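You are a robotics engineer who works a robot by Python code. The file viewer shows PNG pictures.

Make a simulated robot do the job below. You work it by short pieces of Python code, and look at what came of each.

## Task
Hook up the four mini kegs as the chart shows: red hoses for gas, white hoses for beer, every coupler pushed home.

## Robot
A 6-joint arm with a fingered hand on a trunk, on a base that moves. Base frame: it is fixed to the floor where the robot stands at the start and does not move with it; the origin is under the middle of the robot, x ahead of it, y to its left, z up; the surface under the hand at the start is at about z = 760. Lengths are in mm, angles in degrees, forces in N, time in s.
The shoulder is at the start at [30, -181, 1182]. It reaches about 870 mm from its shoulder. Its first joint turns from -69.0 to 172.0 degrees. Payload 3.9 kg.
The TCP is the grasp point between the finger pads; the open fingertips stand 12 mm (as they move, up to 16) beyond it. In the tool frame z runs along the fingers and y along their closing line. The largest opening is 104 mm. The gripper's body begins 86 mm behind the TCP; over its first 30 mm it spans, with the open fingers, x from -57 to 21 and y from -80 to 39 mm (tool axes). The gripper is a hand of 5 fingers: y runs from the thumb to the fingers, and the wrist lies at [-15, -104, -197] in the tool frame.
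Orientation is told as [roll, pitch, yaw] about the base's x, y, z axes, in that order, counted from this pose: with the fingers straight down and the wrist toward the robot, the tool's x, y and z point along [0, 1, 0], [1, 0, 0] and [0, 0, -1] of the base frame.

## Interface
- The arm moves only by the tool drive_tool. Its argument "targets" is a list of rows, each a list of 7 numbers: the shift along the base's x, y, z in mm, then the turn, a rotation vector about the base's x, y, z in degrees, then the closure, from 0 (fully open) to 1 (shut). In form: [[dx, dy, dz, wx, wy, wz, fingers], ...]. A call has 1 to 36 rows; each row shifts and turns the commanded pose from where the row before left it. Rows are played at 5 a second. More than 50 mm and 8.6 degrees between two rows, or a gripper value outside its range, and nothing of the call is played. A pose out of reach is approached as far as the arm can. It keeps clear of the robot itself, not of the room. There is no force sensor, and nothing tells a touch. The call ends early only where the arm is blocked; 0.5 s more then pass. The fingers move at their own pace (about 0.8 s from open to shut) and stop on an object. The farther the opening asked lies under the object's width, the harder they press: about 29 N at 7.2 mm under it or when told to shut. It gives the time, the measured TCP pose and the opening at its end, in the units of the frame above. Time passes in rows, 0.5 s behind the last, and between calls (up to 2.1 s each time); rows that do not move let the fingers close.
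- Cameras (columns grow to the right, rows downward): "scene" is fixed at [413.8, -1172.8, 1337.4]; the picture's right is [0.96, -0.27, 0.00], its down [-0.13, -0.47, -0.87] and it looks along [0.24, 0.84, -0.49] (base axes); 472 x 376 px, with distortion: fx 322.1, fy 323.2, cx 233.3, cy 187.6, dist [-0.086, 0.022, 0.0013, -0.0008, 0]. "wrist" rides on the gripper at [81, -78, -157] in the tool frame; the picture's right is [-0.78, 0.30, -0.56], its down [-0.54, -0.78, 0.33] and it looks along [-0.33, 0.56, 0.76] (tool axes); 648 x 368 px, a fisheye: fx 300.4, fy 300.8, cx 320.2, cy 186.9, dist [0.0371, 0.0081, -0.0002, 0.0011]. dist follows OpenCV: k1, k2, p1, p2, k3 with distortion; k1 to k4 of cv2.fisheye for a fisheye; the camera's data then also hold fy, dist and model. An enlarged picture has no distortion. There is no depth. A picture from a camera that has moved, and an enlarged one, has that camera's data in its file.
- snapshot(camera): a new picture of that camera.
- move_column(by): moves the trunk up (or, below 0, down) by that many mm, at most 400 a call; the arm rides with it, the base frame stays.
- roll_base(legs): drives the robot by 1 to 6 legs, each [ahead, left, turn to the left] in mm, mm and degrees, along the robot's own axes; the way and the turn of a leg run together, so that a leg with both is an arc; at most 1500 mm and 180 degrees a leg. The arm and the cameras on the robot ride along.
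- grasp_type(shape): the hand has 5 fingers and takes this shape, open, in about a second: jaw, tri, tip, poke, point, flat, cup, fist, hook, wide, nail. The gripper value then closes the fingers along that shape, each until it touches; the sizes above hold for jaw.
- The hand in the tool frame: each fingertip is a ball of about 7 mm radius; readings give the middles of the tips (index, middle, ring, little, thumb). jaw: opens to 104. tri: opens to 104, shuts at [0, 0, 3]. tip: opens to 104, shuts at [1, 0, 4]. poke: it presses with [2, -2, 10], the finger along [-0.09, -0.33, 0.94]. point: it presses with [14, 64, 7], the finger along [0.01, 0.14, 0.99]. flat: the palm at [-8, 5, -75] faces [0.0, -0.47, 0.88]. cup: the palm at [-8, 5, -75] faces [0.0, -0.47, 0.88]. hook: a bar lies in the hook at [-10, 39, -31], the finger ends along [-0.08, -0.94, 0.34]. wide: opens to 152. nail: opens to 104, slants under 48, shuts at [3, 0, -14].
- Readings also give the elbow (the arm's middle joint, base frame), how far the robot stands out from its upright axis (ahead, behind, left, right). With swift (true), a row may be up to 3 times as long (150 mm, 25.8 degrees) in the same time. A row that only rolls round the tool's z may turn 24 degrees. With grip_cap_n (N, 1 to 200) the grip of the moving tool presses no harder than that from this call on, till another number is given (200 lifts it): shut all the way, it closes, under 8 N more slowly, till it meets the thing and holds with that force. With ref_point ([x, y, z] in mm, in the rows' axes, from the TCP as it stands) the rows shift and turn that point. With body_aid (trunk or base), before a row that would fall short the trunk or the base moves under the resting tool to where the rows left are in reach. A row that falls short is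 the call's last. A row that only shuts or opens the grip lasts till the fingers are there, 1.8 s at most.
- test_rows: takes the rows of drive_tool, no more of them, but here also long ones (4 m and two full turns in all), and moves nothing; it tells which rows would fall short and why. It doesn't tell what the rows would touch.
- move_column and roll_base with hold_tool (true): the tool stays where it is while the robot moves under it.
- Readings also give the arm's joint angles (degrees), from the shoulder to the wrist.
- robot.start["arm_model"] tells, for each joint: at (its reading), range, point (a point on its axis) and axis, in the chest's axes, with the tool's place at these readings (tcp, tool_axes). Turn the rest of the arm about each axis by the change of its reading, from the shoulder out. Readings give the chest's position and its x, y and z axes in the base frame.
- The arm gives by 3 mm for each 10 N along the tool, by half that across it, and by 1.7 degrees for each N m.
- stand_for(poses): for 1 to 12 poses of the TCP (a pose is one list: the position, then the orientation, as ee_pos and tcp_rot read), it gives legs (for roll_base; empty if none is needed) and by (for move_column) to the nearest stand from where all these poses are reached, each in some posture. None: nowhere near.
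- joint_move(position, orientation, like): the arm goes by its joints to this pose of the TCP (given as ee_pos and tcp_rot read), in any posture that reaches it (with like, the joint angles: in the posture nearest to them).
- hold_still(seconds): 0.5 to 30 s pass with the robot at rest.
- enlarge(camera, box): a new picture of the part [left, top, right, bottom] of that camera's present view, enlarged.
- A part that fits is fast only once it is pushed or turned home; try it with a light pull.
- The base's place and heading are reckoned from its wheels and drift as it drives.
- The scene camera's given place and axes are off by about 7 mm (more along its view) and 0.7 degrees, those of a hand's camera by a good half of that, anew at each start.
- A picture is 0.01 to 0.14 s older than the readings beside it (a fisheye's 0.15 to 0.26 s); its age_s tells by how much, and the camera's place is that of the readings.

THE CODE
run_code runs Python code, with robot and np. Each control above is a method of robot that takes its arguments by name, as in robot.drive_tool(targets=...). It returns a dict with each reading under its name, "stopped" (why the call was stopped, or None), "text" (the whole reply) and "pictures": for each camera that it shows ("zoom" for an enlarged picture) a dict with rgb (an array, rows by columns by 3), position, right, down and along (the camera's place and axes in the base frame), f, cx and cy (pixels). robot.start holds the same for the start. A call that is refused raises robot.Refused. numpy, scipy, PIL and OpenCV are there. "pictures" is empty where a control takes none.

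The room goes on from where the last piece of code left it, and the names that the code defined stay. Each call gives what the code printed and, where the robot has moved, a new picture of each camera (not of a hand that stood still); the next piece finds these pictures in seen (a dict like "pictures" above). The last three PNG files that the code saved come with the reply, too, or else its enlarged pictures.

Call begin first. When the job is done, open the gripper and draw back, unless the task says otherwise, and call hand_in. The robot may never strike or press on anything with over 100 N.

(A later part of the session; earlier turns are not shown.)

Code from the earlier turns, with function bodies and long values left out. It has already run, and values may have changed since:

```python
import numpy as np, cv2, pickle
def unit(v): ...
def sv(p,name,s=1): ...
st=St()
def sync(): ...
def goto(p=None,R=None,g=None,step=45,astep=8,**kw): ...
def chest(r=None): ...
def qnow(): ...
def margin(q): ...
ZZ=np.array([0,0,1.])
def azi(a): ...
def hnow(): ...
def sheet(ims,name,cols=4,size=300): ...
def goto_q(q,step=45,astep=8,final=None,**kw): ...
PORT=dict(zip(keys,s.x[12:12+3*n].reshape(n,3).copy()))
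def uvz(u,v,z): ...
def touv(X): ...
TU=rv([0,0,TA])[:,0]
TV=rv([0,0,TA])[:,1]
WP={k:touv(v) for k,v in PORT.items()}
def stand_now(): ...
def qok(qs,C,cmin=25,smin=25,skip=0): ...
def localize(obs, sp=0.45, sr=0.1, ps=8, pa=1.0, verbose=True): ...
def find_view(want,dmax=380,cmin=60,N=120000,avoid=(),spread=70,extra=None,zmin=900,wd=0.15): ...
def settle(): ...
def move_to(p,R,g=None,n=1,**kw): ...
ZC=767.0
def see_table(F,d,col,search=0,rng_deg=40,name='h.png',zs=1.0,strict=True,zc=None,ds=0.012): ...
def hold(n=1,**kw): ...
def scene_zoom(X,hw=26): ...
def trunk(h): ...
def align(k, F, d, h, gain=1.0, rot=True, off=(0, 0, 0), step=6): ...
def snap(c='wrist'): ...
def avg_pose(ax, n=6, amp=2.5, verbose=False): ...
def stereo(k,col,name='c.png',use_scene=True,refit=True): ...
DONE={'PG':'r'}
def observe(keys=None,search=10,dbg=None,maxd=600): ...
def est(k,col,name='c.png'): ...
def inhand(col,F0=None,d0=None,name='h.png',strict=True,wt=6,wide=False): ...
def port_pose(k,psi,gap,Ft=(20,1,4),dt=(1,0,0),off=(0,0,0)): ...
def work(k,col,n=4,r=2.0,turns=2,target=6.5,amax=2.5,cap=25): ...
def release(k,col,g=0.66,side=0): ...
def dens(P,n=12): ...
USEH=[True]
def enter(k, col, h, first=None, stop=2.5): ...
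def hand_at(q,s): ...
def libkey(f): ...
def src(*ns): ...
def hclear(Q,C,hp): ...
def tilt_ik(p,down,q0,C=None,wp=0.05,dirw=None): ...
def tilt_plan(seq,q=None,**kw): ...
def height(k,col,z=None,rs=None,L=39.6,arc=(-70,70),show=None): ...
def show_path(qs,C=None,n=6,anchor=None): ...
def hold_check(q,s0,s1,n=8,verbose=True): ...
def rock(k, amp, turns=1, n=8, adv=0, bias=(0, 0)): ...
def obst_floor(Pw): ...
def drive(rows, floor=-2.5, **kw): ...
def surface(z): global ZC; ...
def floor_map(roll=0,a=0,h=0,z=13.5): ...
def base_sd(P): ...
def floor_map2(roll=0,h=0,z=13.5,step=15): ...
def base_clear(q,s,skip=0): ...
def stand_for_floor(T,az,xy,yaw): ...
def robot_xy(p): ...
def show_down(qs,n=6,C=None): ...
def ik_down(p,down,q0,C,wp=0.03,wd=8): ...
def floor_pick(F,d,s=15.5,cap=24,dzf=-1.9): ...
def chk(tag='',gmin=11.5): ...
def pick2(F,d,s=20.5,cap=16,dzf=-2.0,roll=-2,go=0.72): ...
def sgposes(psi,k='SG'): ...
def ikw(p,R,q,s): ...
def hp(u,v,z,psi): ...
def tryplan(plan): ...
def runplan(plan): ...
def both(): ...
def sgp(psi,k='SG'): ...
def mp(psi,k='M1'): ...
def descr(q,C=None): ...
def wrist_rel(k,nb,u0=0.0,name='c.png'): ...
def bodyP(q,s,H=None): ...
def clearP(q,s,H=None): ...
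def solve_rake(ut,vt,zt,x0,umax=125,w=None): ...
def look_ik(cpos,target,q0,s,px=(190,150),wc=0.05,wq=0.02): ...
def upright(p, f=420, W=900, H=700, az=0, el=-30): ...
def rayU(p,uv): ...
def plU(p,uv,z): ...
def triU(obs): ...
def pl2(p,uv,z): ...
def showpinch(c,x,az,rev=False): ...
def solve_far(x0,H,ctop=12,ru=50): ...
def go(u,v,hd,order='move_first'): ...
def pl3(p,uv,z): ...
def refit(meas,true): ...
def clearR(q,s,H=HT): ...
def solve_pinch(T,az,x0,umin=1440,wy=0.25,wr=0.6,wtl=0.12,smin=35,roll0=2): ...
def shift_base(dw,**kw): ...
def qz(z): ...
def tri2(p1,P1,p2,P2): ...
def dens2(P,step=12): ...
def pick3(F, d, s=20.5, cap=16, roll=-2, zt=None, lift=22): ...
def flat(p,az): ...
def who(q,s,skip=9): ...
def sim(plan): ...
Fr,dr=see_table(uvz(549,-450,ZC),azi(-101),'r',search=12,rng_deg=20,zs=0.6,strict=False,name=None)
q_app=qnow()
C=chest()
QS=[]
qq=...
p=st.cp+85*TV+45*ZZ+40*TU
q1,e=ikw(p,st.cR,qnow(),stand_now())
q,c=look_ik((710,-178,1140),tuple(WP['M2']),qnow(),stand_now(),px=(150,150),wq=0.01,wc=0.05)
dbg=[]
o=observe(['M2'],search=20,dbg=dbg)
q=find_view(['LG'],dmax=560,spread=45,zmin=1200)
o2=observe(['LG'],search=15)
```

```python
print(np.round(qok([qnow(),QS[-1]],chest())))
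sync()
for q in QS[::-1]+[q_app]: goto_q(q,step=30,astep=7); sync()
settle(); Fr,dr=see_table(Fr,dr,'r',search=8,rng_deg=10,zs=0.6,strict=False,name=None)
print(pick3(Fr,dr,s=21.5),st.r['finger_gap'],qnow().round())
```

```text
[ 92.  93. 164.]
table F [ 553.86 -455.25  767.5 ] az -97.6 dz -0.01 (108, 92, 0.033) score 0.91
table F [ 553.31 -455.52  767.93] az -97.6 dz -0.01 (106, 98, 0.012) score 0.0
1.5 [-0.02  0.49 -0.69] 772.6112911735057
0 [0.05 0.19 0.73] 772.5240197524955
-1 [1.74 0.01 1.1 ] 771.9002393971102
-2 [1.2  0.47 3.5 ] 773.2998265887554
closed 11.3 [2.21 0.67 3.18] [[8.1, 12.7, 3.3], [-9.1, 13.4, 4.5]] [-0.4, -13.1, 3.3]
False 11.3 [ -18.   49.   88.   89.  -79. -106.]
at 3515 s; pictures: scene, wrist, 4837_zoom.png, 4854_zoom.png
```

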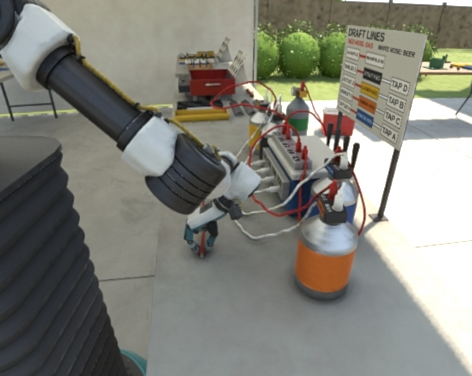

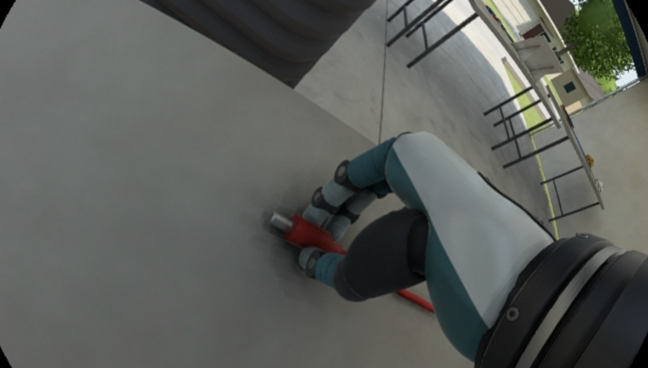

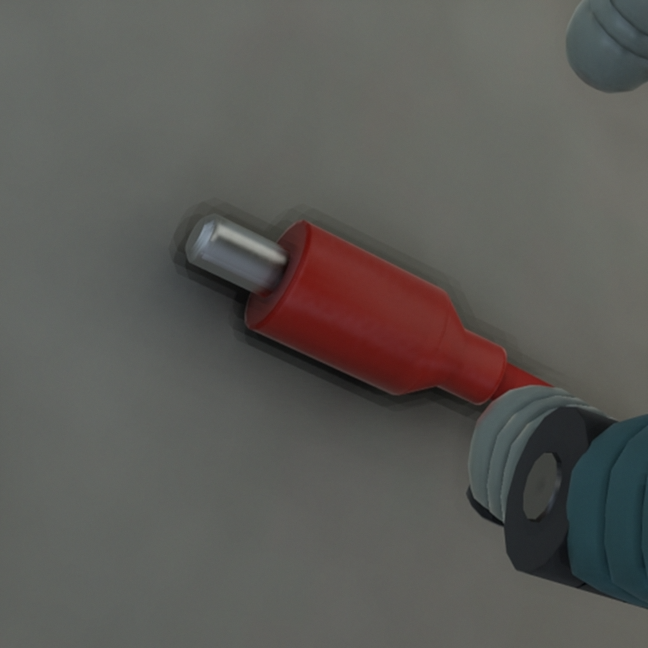

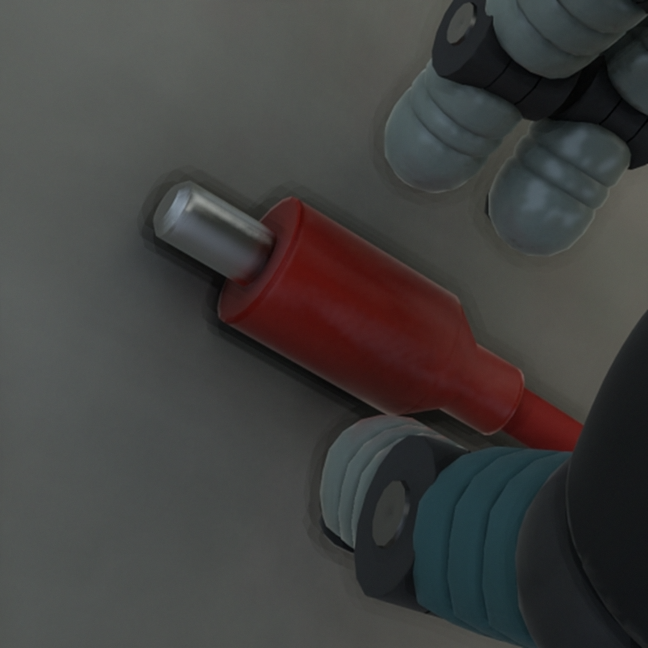

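```python
goto(st.cp+24*ZZ,step=6,floor=-8); settle(); st.Ft=np.array([21.5,1.,4.5]); st.dt=np.array([1.,0,0]); inhand('r',strict=False); print(st.r['fingertips'])
```

```text
inhand F [21.21  0.7   7.11] tip [34.69  0.12  7.49] tilt 1.6 yaw -2.5 (82, 73, 0.048) gap 10.7
[[8.1, 12.7, 3.3], [-9.1, 13.4, 4.5], [-25.8, -3.7, -65.9], [-37.8, -5.8, -71.5], [1.2, -13.0, 2.9]]
at 3516 s; pictures: scene, wrist, h.png
```

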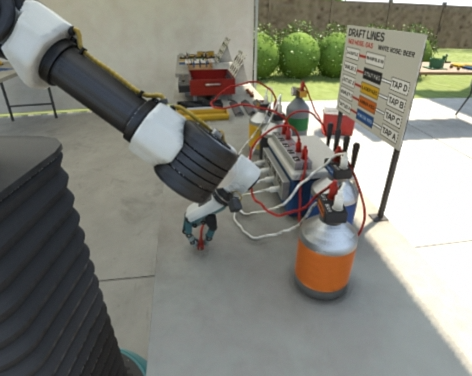

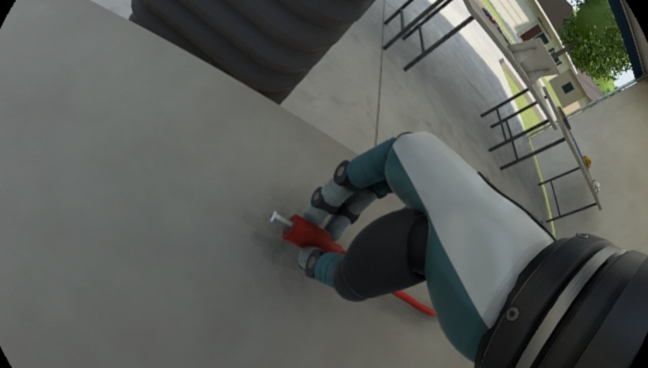

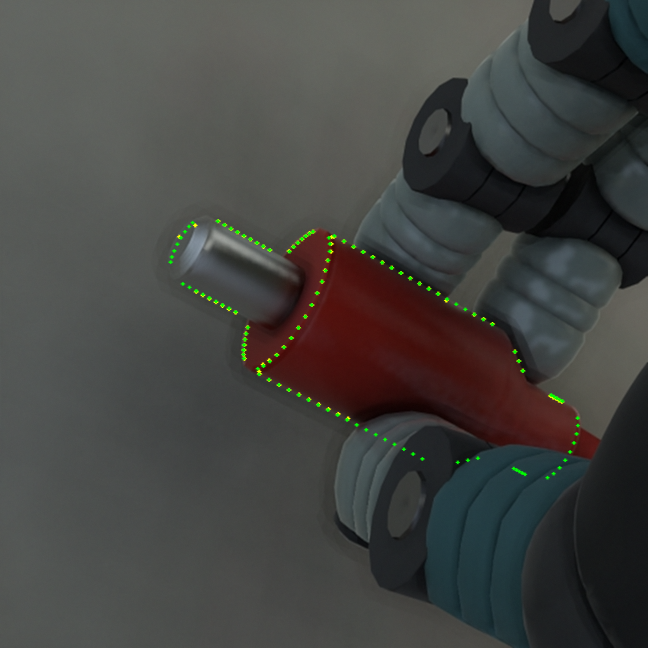

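```python
C=chest(); qq=qnow(); QS=[]
for p,dn in [((580,-415,850),(0,.55,.83)),((615,-370,930),(.25,.9,.35)),((645,-320,1010),(.65,.75,0)),((690,-250,1080),(.97,.2,-.1))]:
    qq=ik_down(uvz(*p),unit(dn),qq,C); descr(qq); QS.append(qq)
sync()
for q in QS:
    goto_q(q,step=15,astep=4); sync(); print(touv(st.p).round(),st.r['finger_gap']); assert st.r['finger_gap']>7.5
inhand('r',strict=False)
z=robot.enlarge(camera='scene',box=[150,50,330,240])['pictures']['zoom']; sv(z,'a.png',2)
```

```text
[-28.  52. 119.  49. -81. -91.] [ 583. -415.  850.] down [0.   0.54 0.84] pin [ 0.19 -0.98 -0.  ] fing [ 0.53  0.11 -0.84] wr [ 562. -405. 1072.] cam [ 580. -499. 1024.] 79 64 203
[-32.  37. 126.  -0. -74. -87.] [ 620. -368.  927.] down [0.25 0.9  0.36] pin [ 0.24 -0.94 -0.25] fing [ 0.88  0.32 -0.36] wr [ 487. -430. 1096.] cam [ 534. -504. 1034.] 132 72 156
[-28.  32. 123. -29. -59. -61.] [ 646. -320. 1012.] down [0.65 0.76 0.01] pin [ 0.18 -0.74 -0.65] fing [ 0.97  0.24 -0.01] wr [ 469. -422. 1103.] cam [ 520. -467. 1020.] 113 82 139
[-15.  34. 108. -53. -47. -16.] [ 689. -251. 1082.] down [ 0.97  0.21 -0.09] pin [ 0.1  -0.2  -0.97] fing [0.99 0.08 0.09] wr [ 498. -365. 1101.] cam [ 546. -356. 1006.] 106 99 174
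[ 586. -414.  846.] 10.8
[ 624. -367.  925.] 10.8
[ 648. -320. 1008.] 10.6
[ 693. -252. 1081.] 10.8
inhand F [22.21 -0.86  5.96] tip [35.65 -1.94  6.57] tilt 2.6 yaw -4.6 (92, 76, 0.05) gap 10.8
at 3529 s; pictures: scene, wrist, h.png, a.png
```

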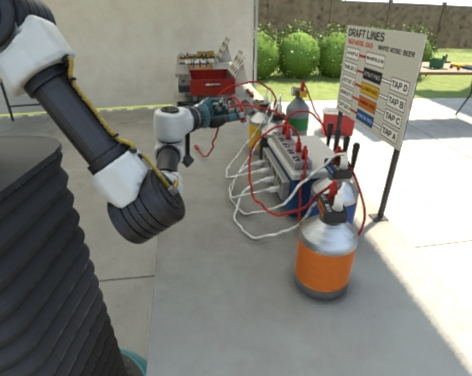

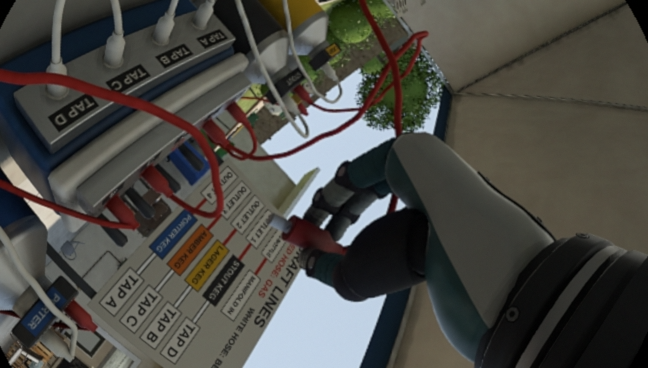

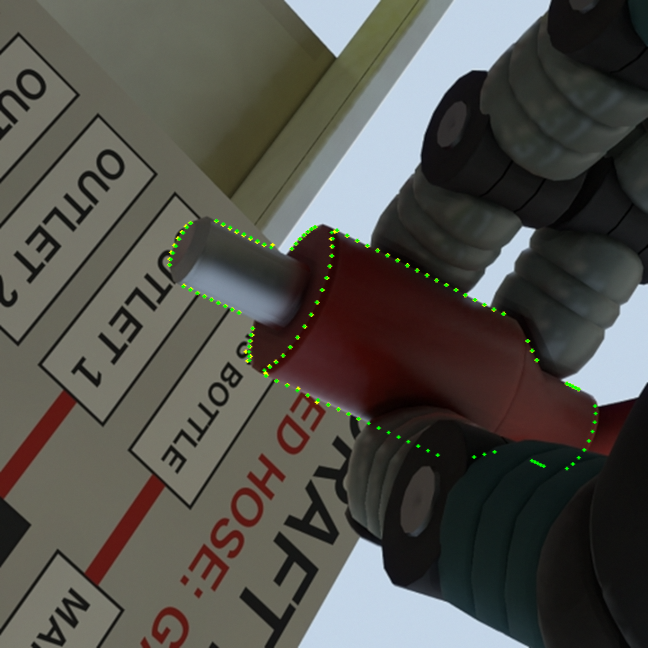

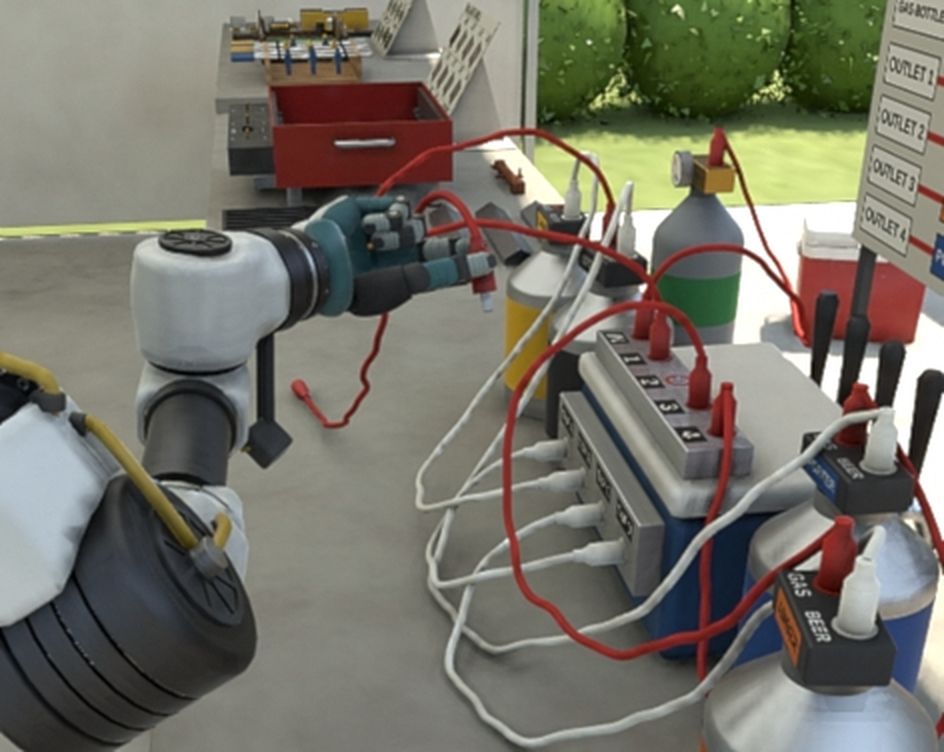

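```python
k='M2'; psi=-15
p,R=port_pose(k,psi,108,st.Ft,st.dt)
q1,e=ikw(p,R,qnow(),stand_now()); print(e,np.round(qok([qnow(),q1],chest(),skip=3)),who(q1,stand_now(),0))
sync(); goto_q(q1,step=15,astep=4,final=(p,R)); print(st.r['finger_gap'])
USEH[0]=False
trunk(250); print(qnow().round(),hnow(),touv(st.p),st.r['finger_gap'])
inhand('r',strict=False)
z=robot.enlarge(camera='scene',box=[190,60,330,190])['pictures']['zoom']; sv(z,'a.png',2)
```

```text
0.016816952056429853 [ 27.  71. 175.] [(24, 'hoses', 11), (75, 'plugs', 3), (115, 'cooler', 0)]
10.0
[ 35.  41.  84. -34. -55. -23.] 250.0 [ 875.06 -168.43 1076.1 ] 10.0
inhand F [21.31 -1.62  7.52] tip [34.67 -3.38  8.41] tilt 3.8 yaw -7.5 (91, 86, 0.046) gap 10.0
at 3537 s; pictures: scene, wrist, h.png, a.png
```

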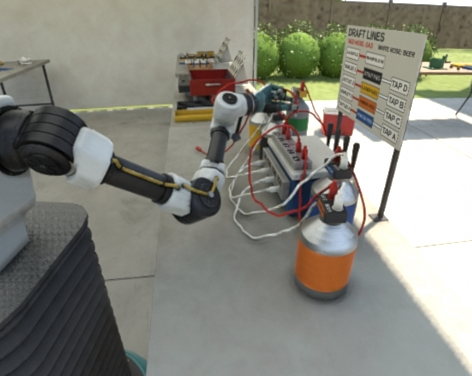

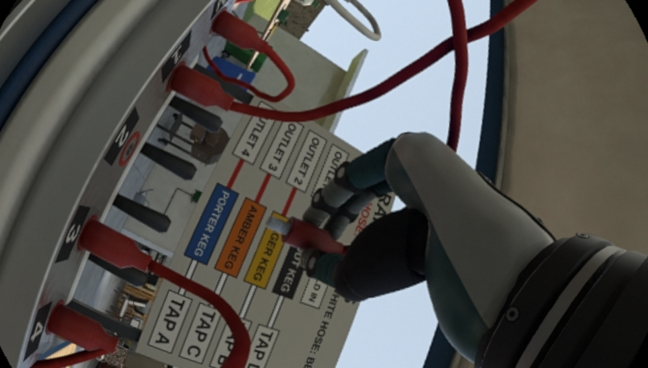

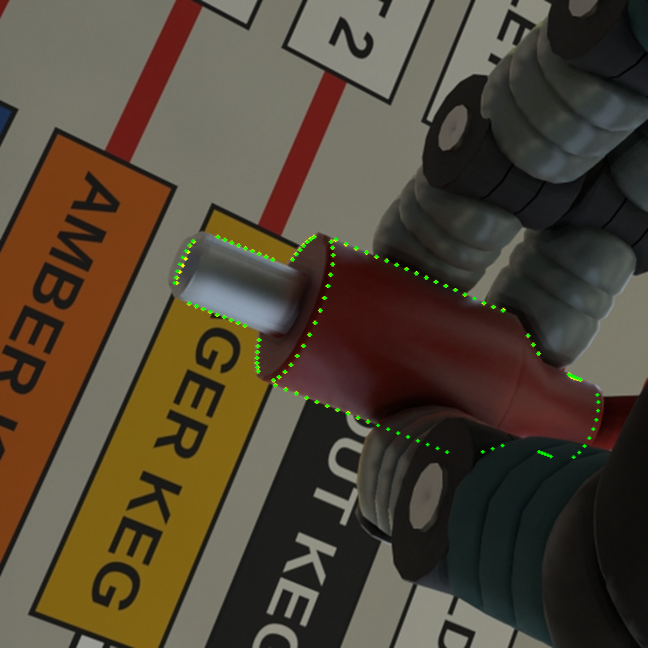

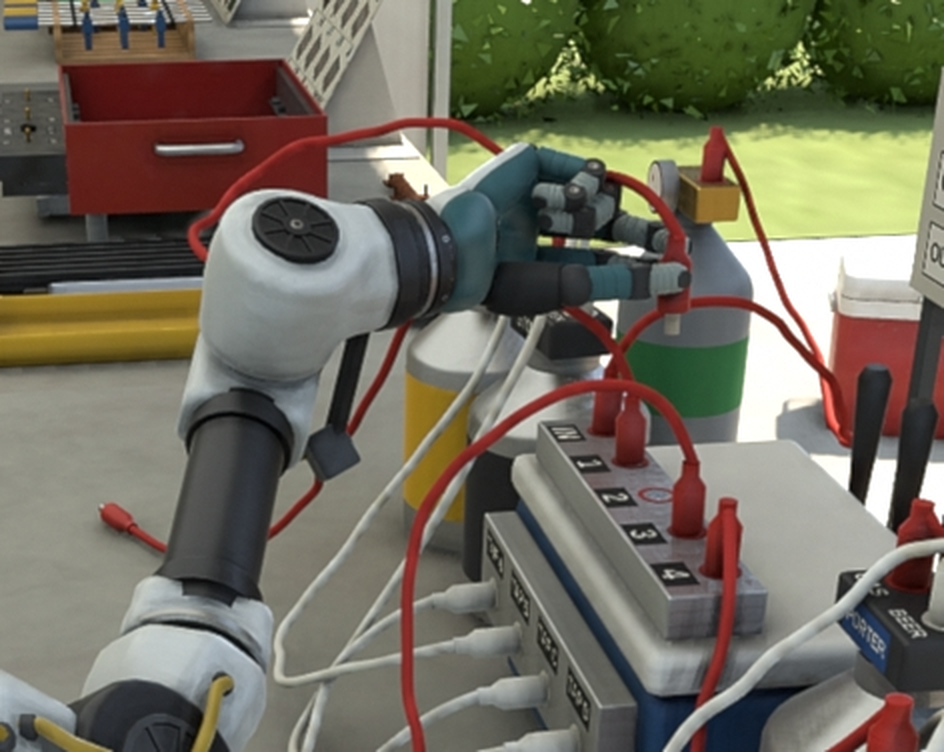

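```python
move_to(*port_pose(k,psi,70,st.Ft,st.dt),step=10,astep=3); inhand('r',name=None,strict=False)
move_to(*port_pose(k,psi,34,st.Ft,st.dt),step=8,astep=3); avg_pose(ZZ,4); settle()
F,d=stereo(k,'r'); print(st.r['finger_gap'],qnow().round())
```

```text
inhand F [22.24 -1.95  6.78] tip [35.59 -3.53  8.02] tilt 5.3 yaw -6.7 (93, 80, 0.043) gap 10.0
inhand F [22.32 -2.02  6.52] tip [35.68 -3.6   7.66] tilt 4.9 yaw -6.7 (93, 78, 0.043) gap 10.0
scene fit (62, 51, 0.083) views 63 depth change -0.1 scene lateral 0.05
  tip [-0.45 -0.05 20.26] face [-0.29 -0.16 33.45] axis off [0.47 0.71 0.  ] Ft [22.34 -2.05  6.47] dt [ 0.99 -0.12  0.08]
10.0 [ 28.  40.  80. -42. -51.  -8.]
at 3544 s; pictures: scene, wrist, c.png
```

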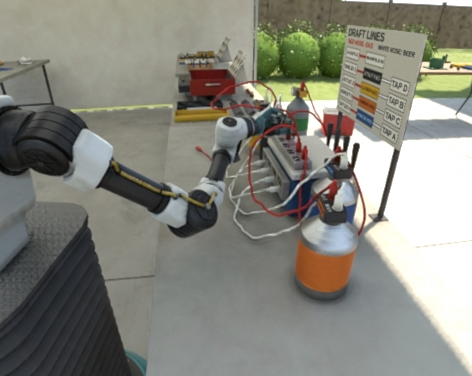

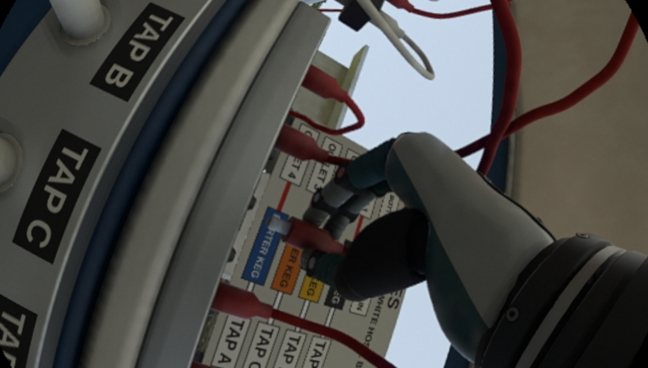

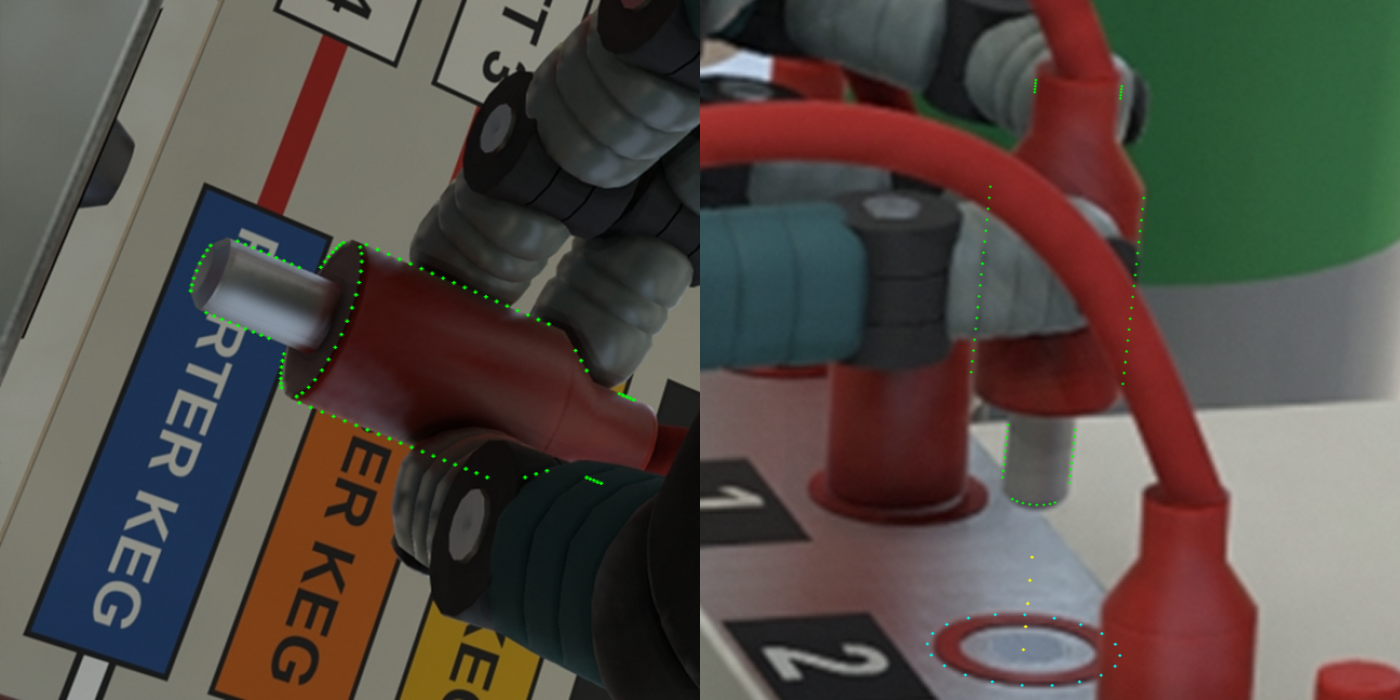

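```python
ims=[scene_zoom(PORT[k_]+10*ZZ,22)['rgb'] for k_ in ('M1','M3')]; sheet([np.array(im)[:, :] for im in ims],'a.png',cols=2,size=700)
```

```text
at 3544 s; pictures: a.png
```

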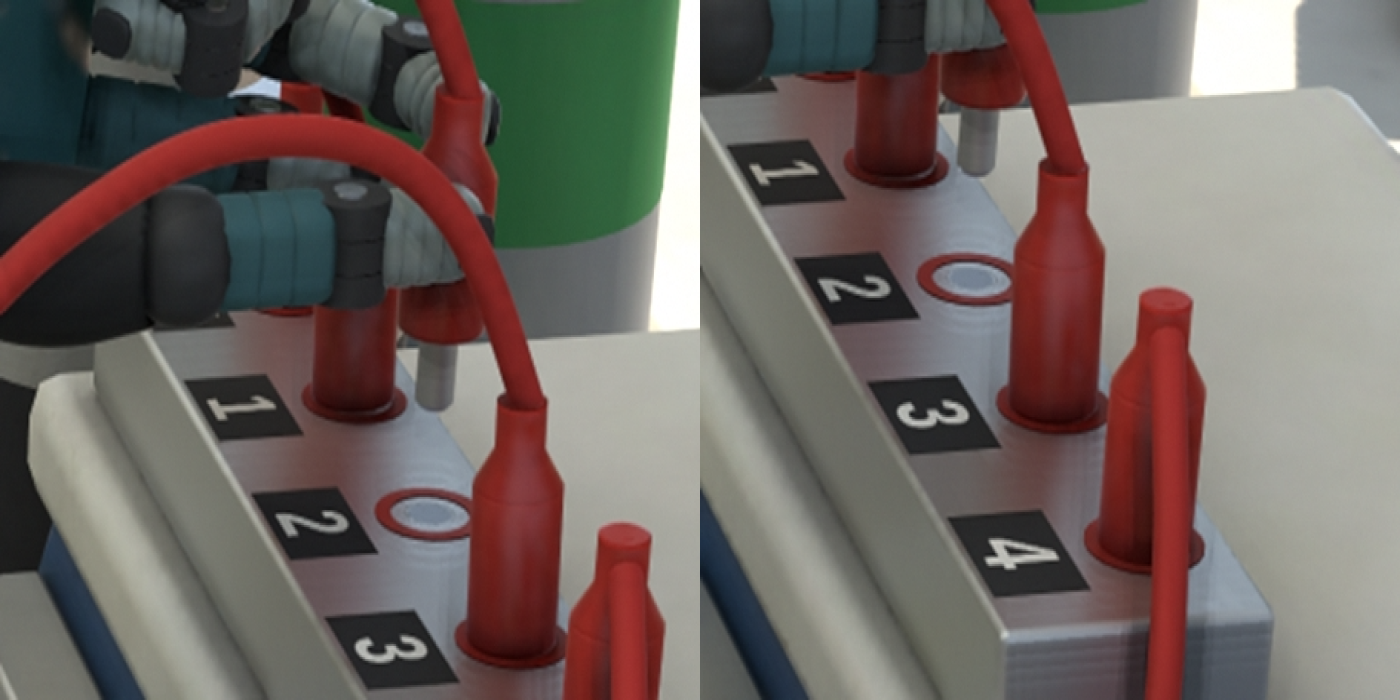

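```python
align(k,F,d,9,gain=.9)
F,d=stereo(k,'r',name='c1.png'); align(k,F,d,2.8,gain=.8); snap()
e_=est(k,'r'); print(st.r['finger_gap'])
```

```text
inhand F [21.69 -1.47  7.65] tip [35.03 -2.98  9.06] tilt 6.0 yaw -6.4 (92, 76, 0.05) gap 10.0
scene fit (57, 40, 0.083) views 63 depth change -2.1 scene lateral 1.75
  tip [-0.6  -0.15  9.01] face [-0.66 -0.11 22.21] axis off [-0.16 -0.26  0.  ] Ft [22.35 -2.31  5.9 ] dt [ 0.99 -0.12  0.08]
model tip [-0.12 -0.03  2.8 ] scene tip [-0.15  0.03  2.89] (64, 42, 0.09) lag [-0.49  0.77 -0.04]
10.0
at 3547 s; pictures: scene, wrist, c1.png, c.png
```

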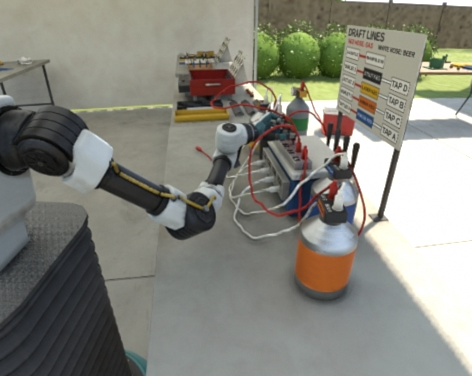

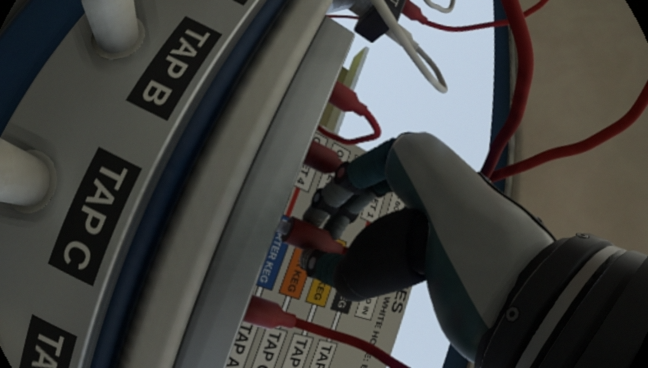

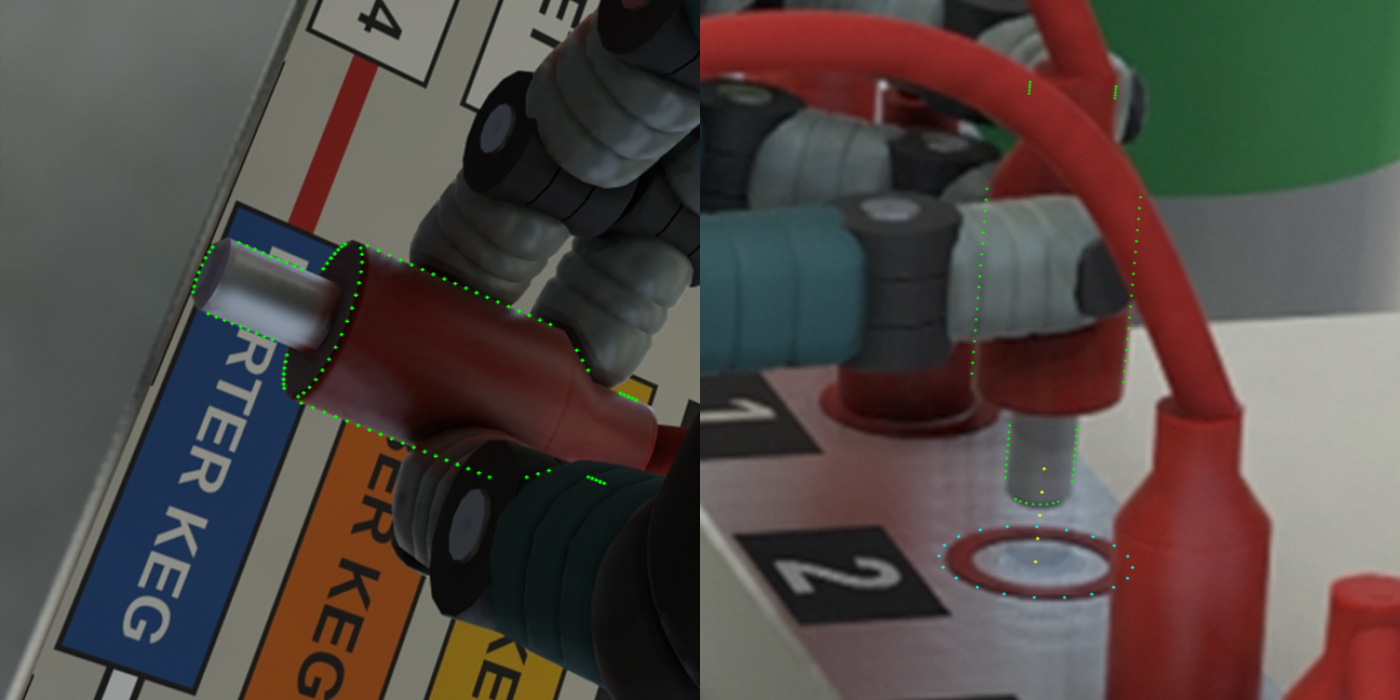

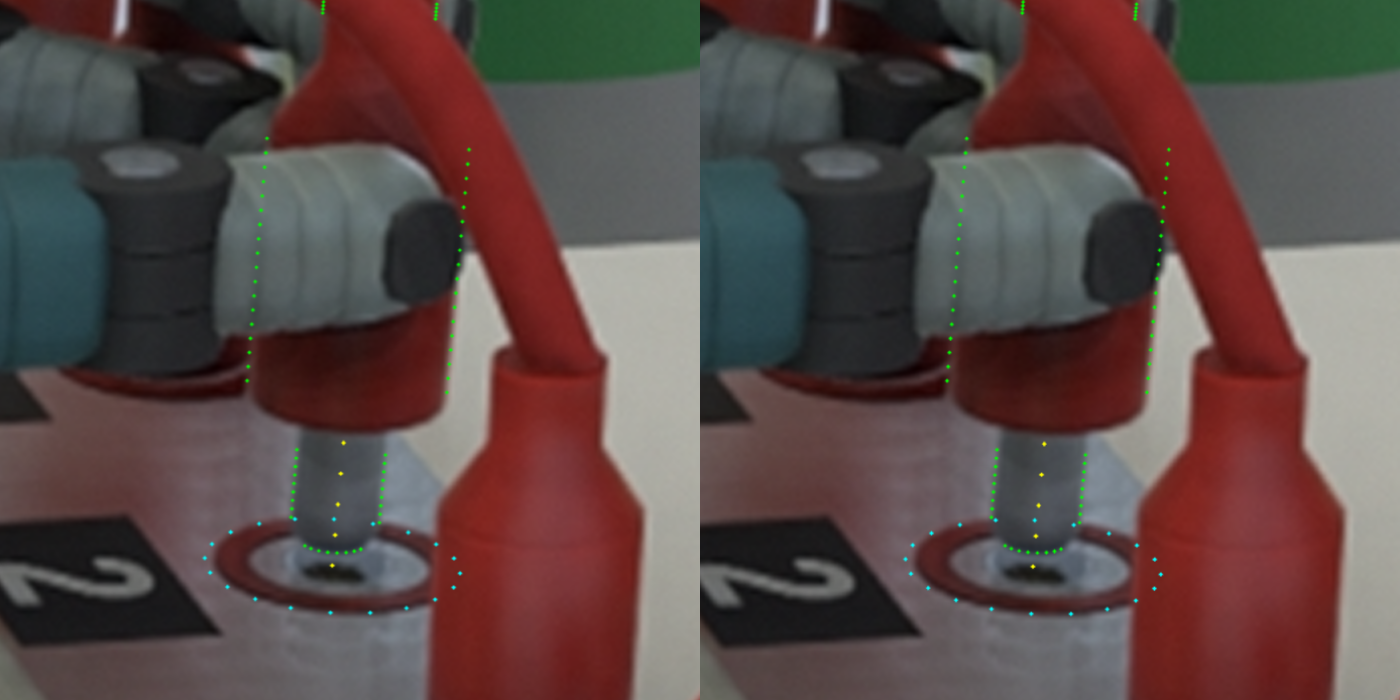

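```python
goto(st.cp+0.5*TU); ims=enter(k,'r',2.8); print(st.ok)
if st.ok: ims+=work(k,'r',n=3,r=1.5,turns=1,target=6.0,cap=22)
sheet(ims,'c.png',cols=4,size=400)
```

```text
in 0.7 [0.15 0.46 0.1 ] 10.0
in 3.2 [0.82 0.2  0.68] 10.0
in 5.7 [-0.09 -0.09  1.54] 10.0
in 8.2 [ 0.5  -0.36  0.42] 10.0
True
adv 2.5 [-0.87  0.44  2.59] [-0.18 -0.1   0.02] 9.2
adv 2.5 [-0.79  1.52  3.9 ] [-0.14 -0.15 -0.06] 9.2
adv 2.1 [-0.06  1.56  6.39] [-0.09 -0.35  0.05] 9.2
at 3557 s; pictures: scene, wrist, c.png
```

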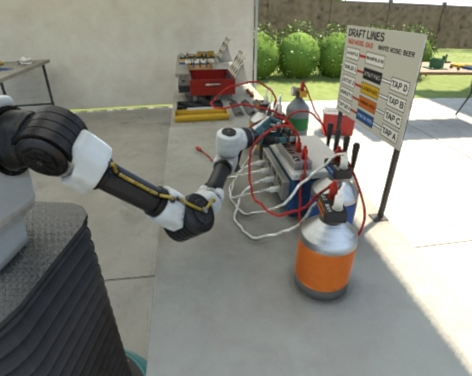

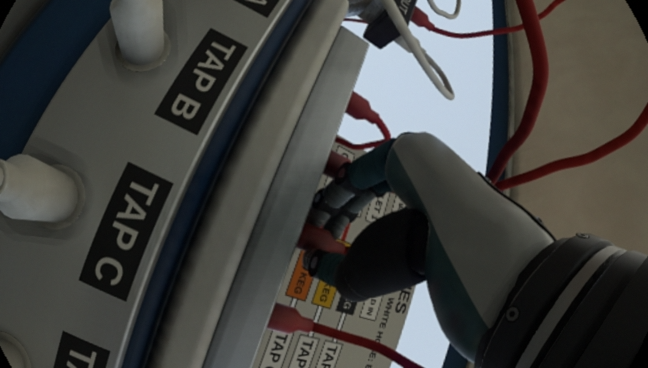

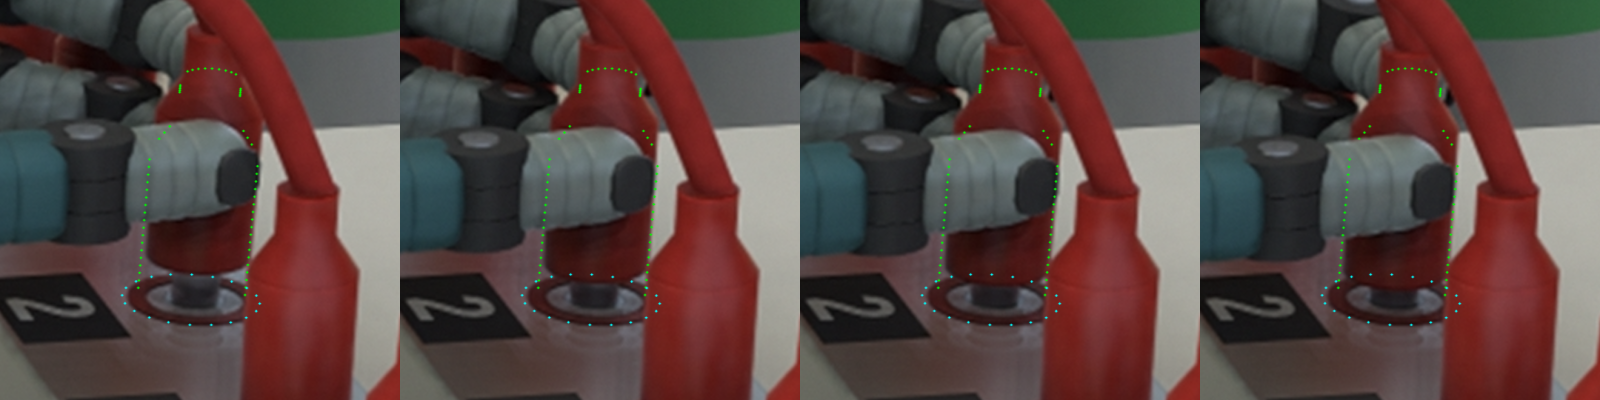

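```python
ims=work(k,'r',n=6,r=1.6,turns=1,target=6.5,cap=None); sheet(ims,'c.png',cols=3,size=400)
```

```text
adv 0.1 [-0.18  0.84  6.06] [ 0.09 -0.15  0.14] 9.0
adv 0.4 [-0.15  0.4   5.42] [ 0.08 -0.13  0.1 ] 9.0
adv 1.1 [-0.32  1.09  5.42] [ 0.17 -0.14  0.16] 9.0
adv 1.1 [-0.16  1.37  6.35] [ 0.19 -0.13  0.2 ] 9.0
adv 0.2 [0.12 1.26 6.38] [ 0.17 -0.09  0.05] 9.0
adv 0.1 [-0.06  1.1   5.08] [ 0.14 -0.13  0.15] 9.0
at 3571 s; pictures: scene, wrist, c.png
```

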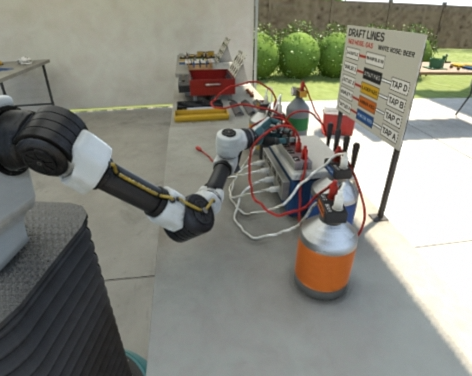

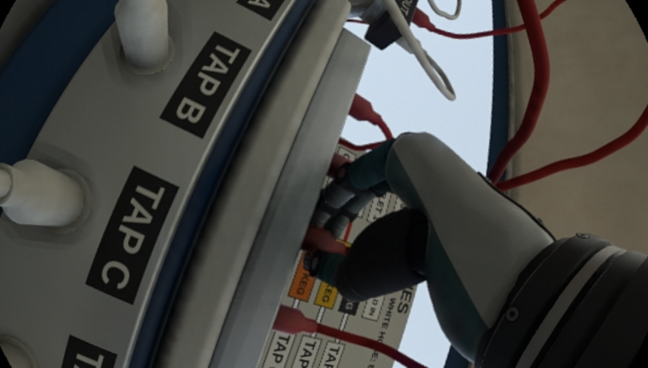

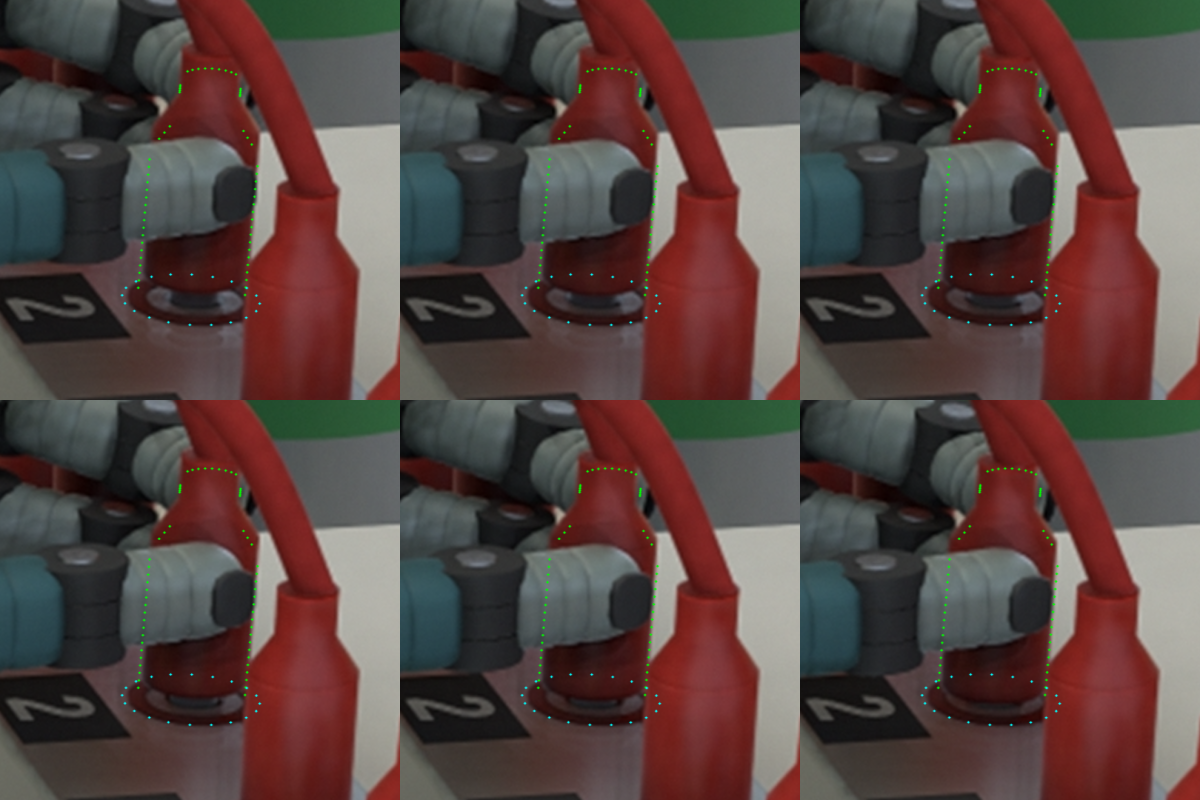

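```python
ims=work(k,'r',n=4,r=1.6,turns=1,target=6.6,cap=None); sheet(ims,'c.png',cols=4,size=400)
```

```text
adv 1.5 [-0.34  0.5   6.43] [ 0.12 -0.2   0.19] 9.0
adv 0.2 [-0.57  0.82  6.55] [ 0.25 -0.14  0.16] 8.9
adv 0.1 [-0.34  0.28  5.65] [ 0.2  -0.11  0.19] 8.9
adv 0.9 [-0.25  0.55  6.09] [ 0.15 -0.19  0.11] 8.9
at 3579 s; pictures: scene, wrist, c.png
```

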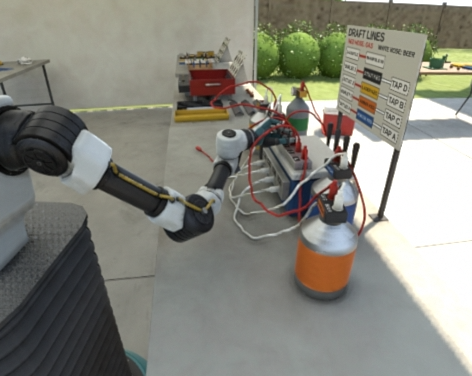

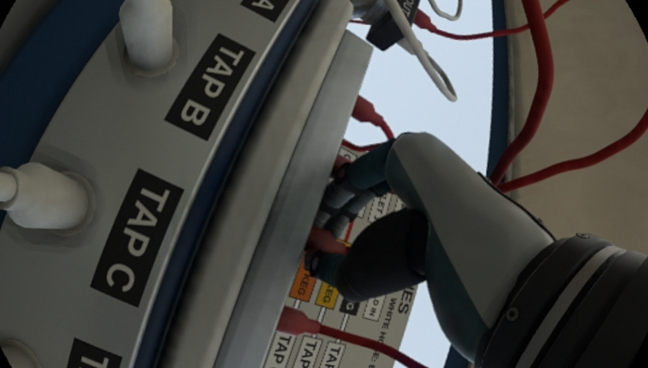

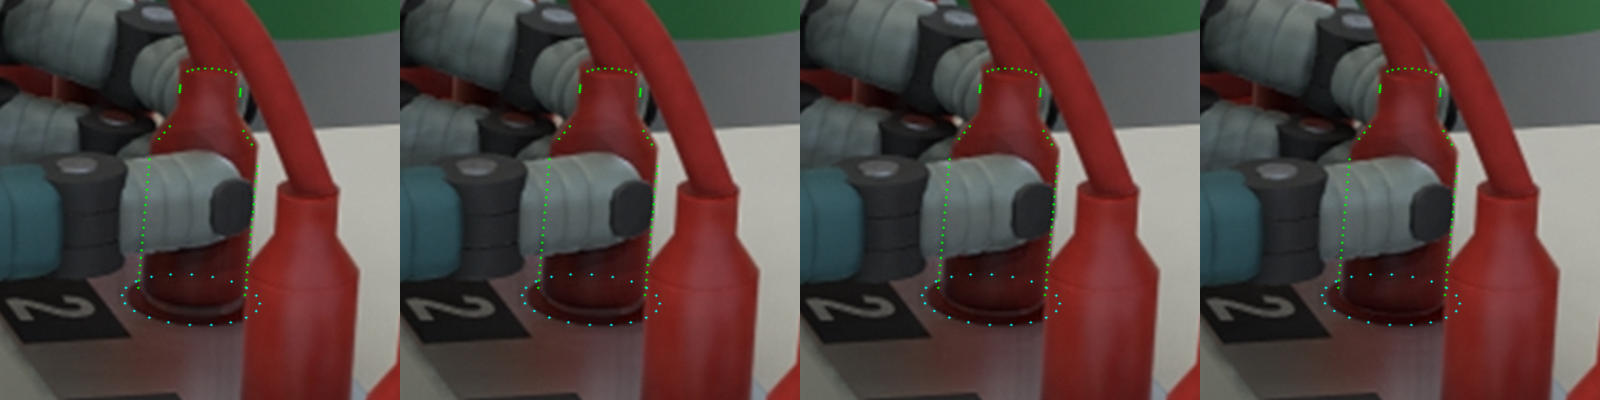

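```python
ims=work(k,'r',n=4,r=1.6,turns=1,target=6.9,cap=None); sheet(ims,'c.png',cols=4,size=400); _=height(k,'r')
```

```text
adv 0.8 [-1.2   1.44  6.23] [ 0.11 -0.27  0.14] 8.9
adv 0.7 [-0.85  1.38  6.53] [ 0.12 -0.3   0.06] 8.9
adv 0.4 [-1.    1.41  6.96] [ 0.11 -0.27  0.04] 8.9
adv 0.0 [-0.33  0.32  6.53] [ 0.11 -0.32  0.14] 8.9
M2 top -0.84 side -0.61 38 28 0.073
at 3588 s; pictures: scene, wrist, c.png
```

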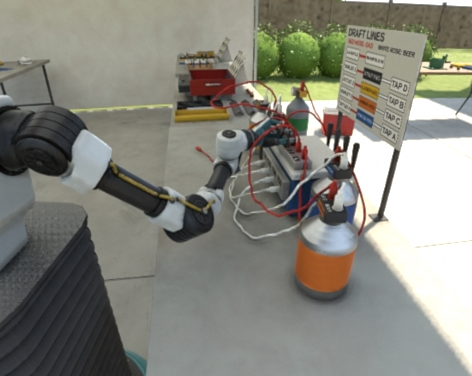

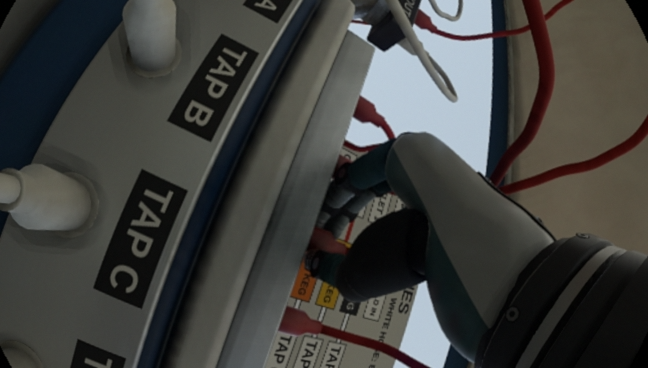

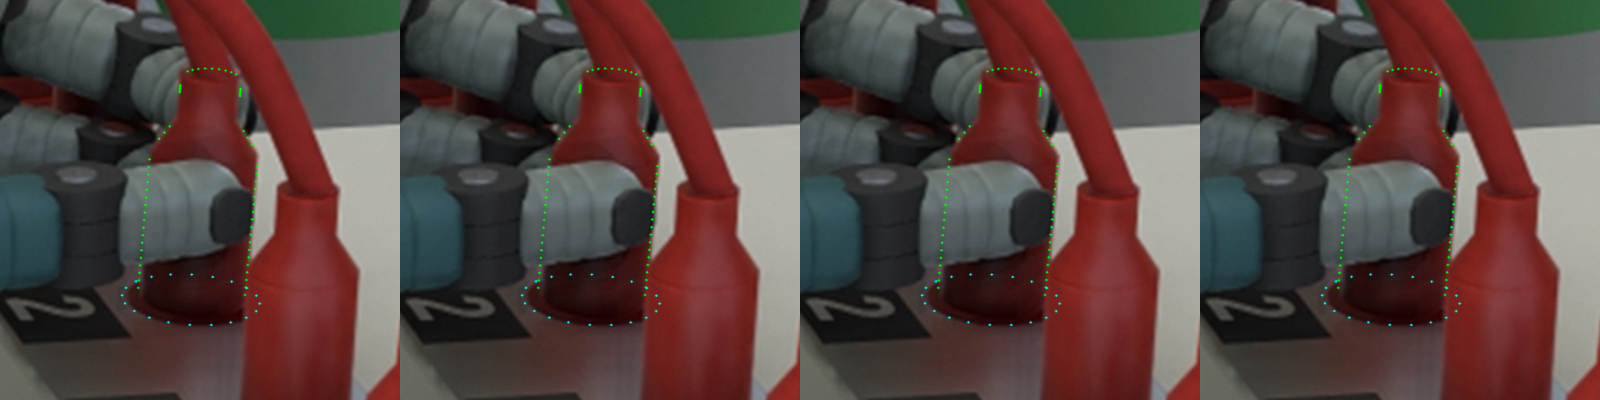

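```python
release(k,'r',g=0.75); print(touv(st.p)); DONE['M2']='r'
for k_ in ('M2','M1','M3','IN'):
    try: _=height(k_,'r')
    except Exception as e: print(k_,'err',e)
sv(scene_zoom(PORT['M2']+15*ZZ+25*TV,26),'a.png')
z=robot.enlarge(camera='scene',box=[190,60,330,190])['pictures']['zoom']; sv(z,'b.png',2)
```

```text
[ 812.86 -152.07 1014.8 ]
M2 top -0.18 side 0.04 39 23 0.112
M1 top -1.02 side -0.13 36 30 0.069
M3 top -1.08 side 3.25 50 30 0.073
IN top -0.0 side 2.63 35 19 0.043
at 3594 s; pictures: scene, wrist, a.png, b.png
```

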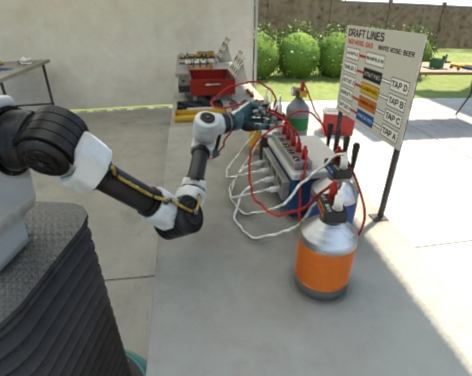

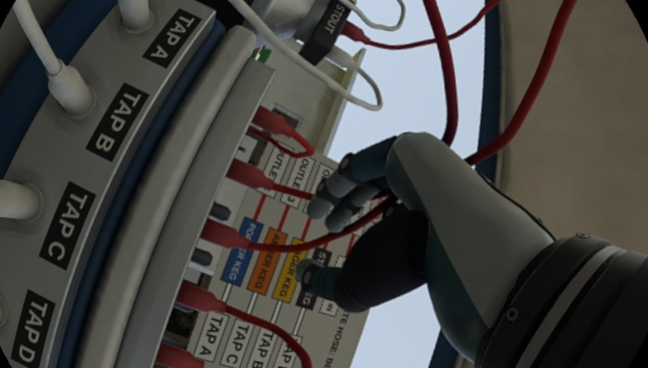

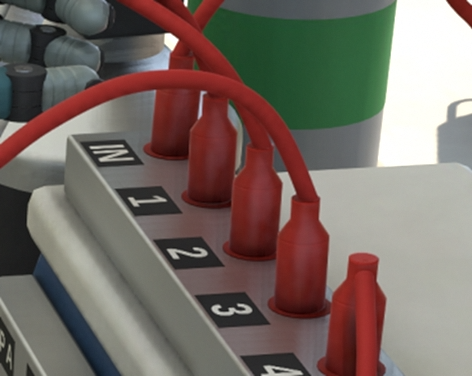

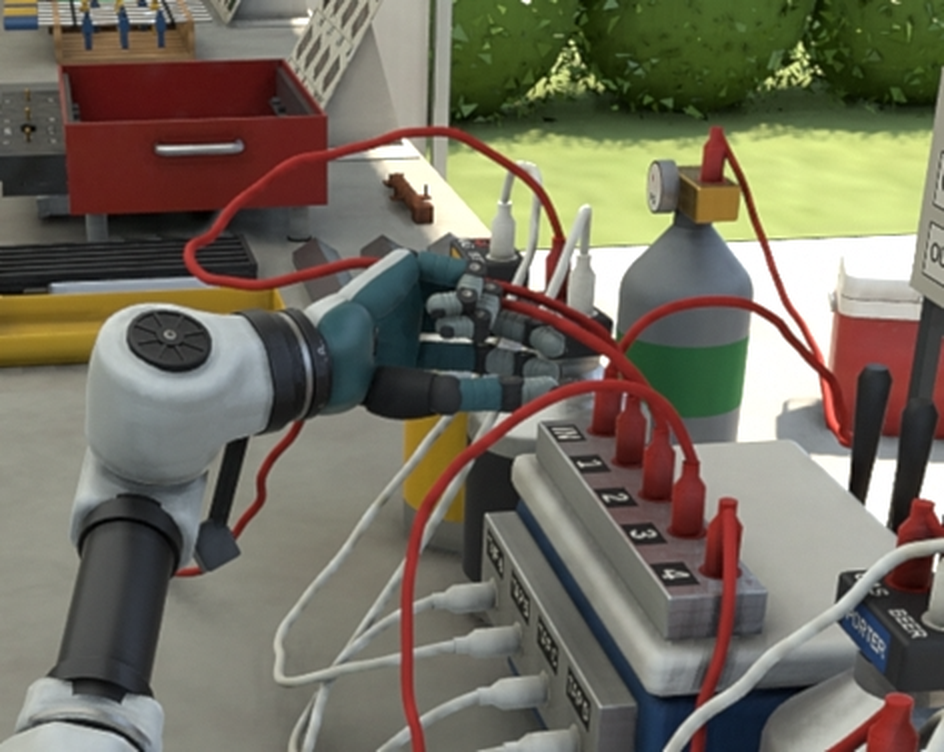

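```python
trunk(340); p=st.cp-150*TU-25*TV+5*ZZ; q1,e=ikw(p,st.cR,qnow(),stand_now()); descr(q1); print(e)
assert e<1 and margin(q1)>5
goto(p,step=12); settle()
z=robot.enlarge(camera='scene',box=[150,50,330,240])['pictures']['zoom']; sv(z,'a.png',2)
```

```text
[ 13.  11.  95. -69. -58. -11.] [ 665. -175. 1014.] down [ 0.99 -0.11  0.08] pin [-0.05  0.13 -0.99] fing [ 0.96 -0.26 -0.08] wr [ 448. -226. 1033.] cam [ 489. -199.  938.] 104 132 81
0.00011724466794864108
at 3601 s; pictures: scene, wrist, a.png
```

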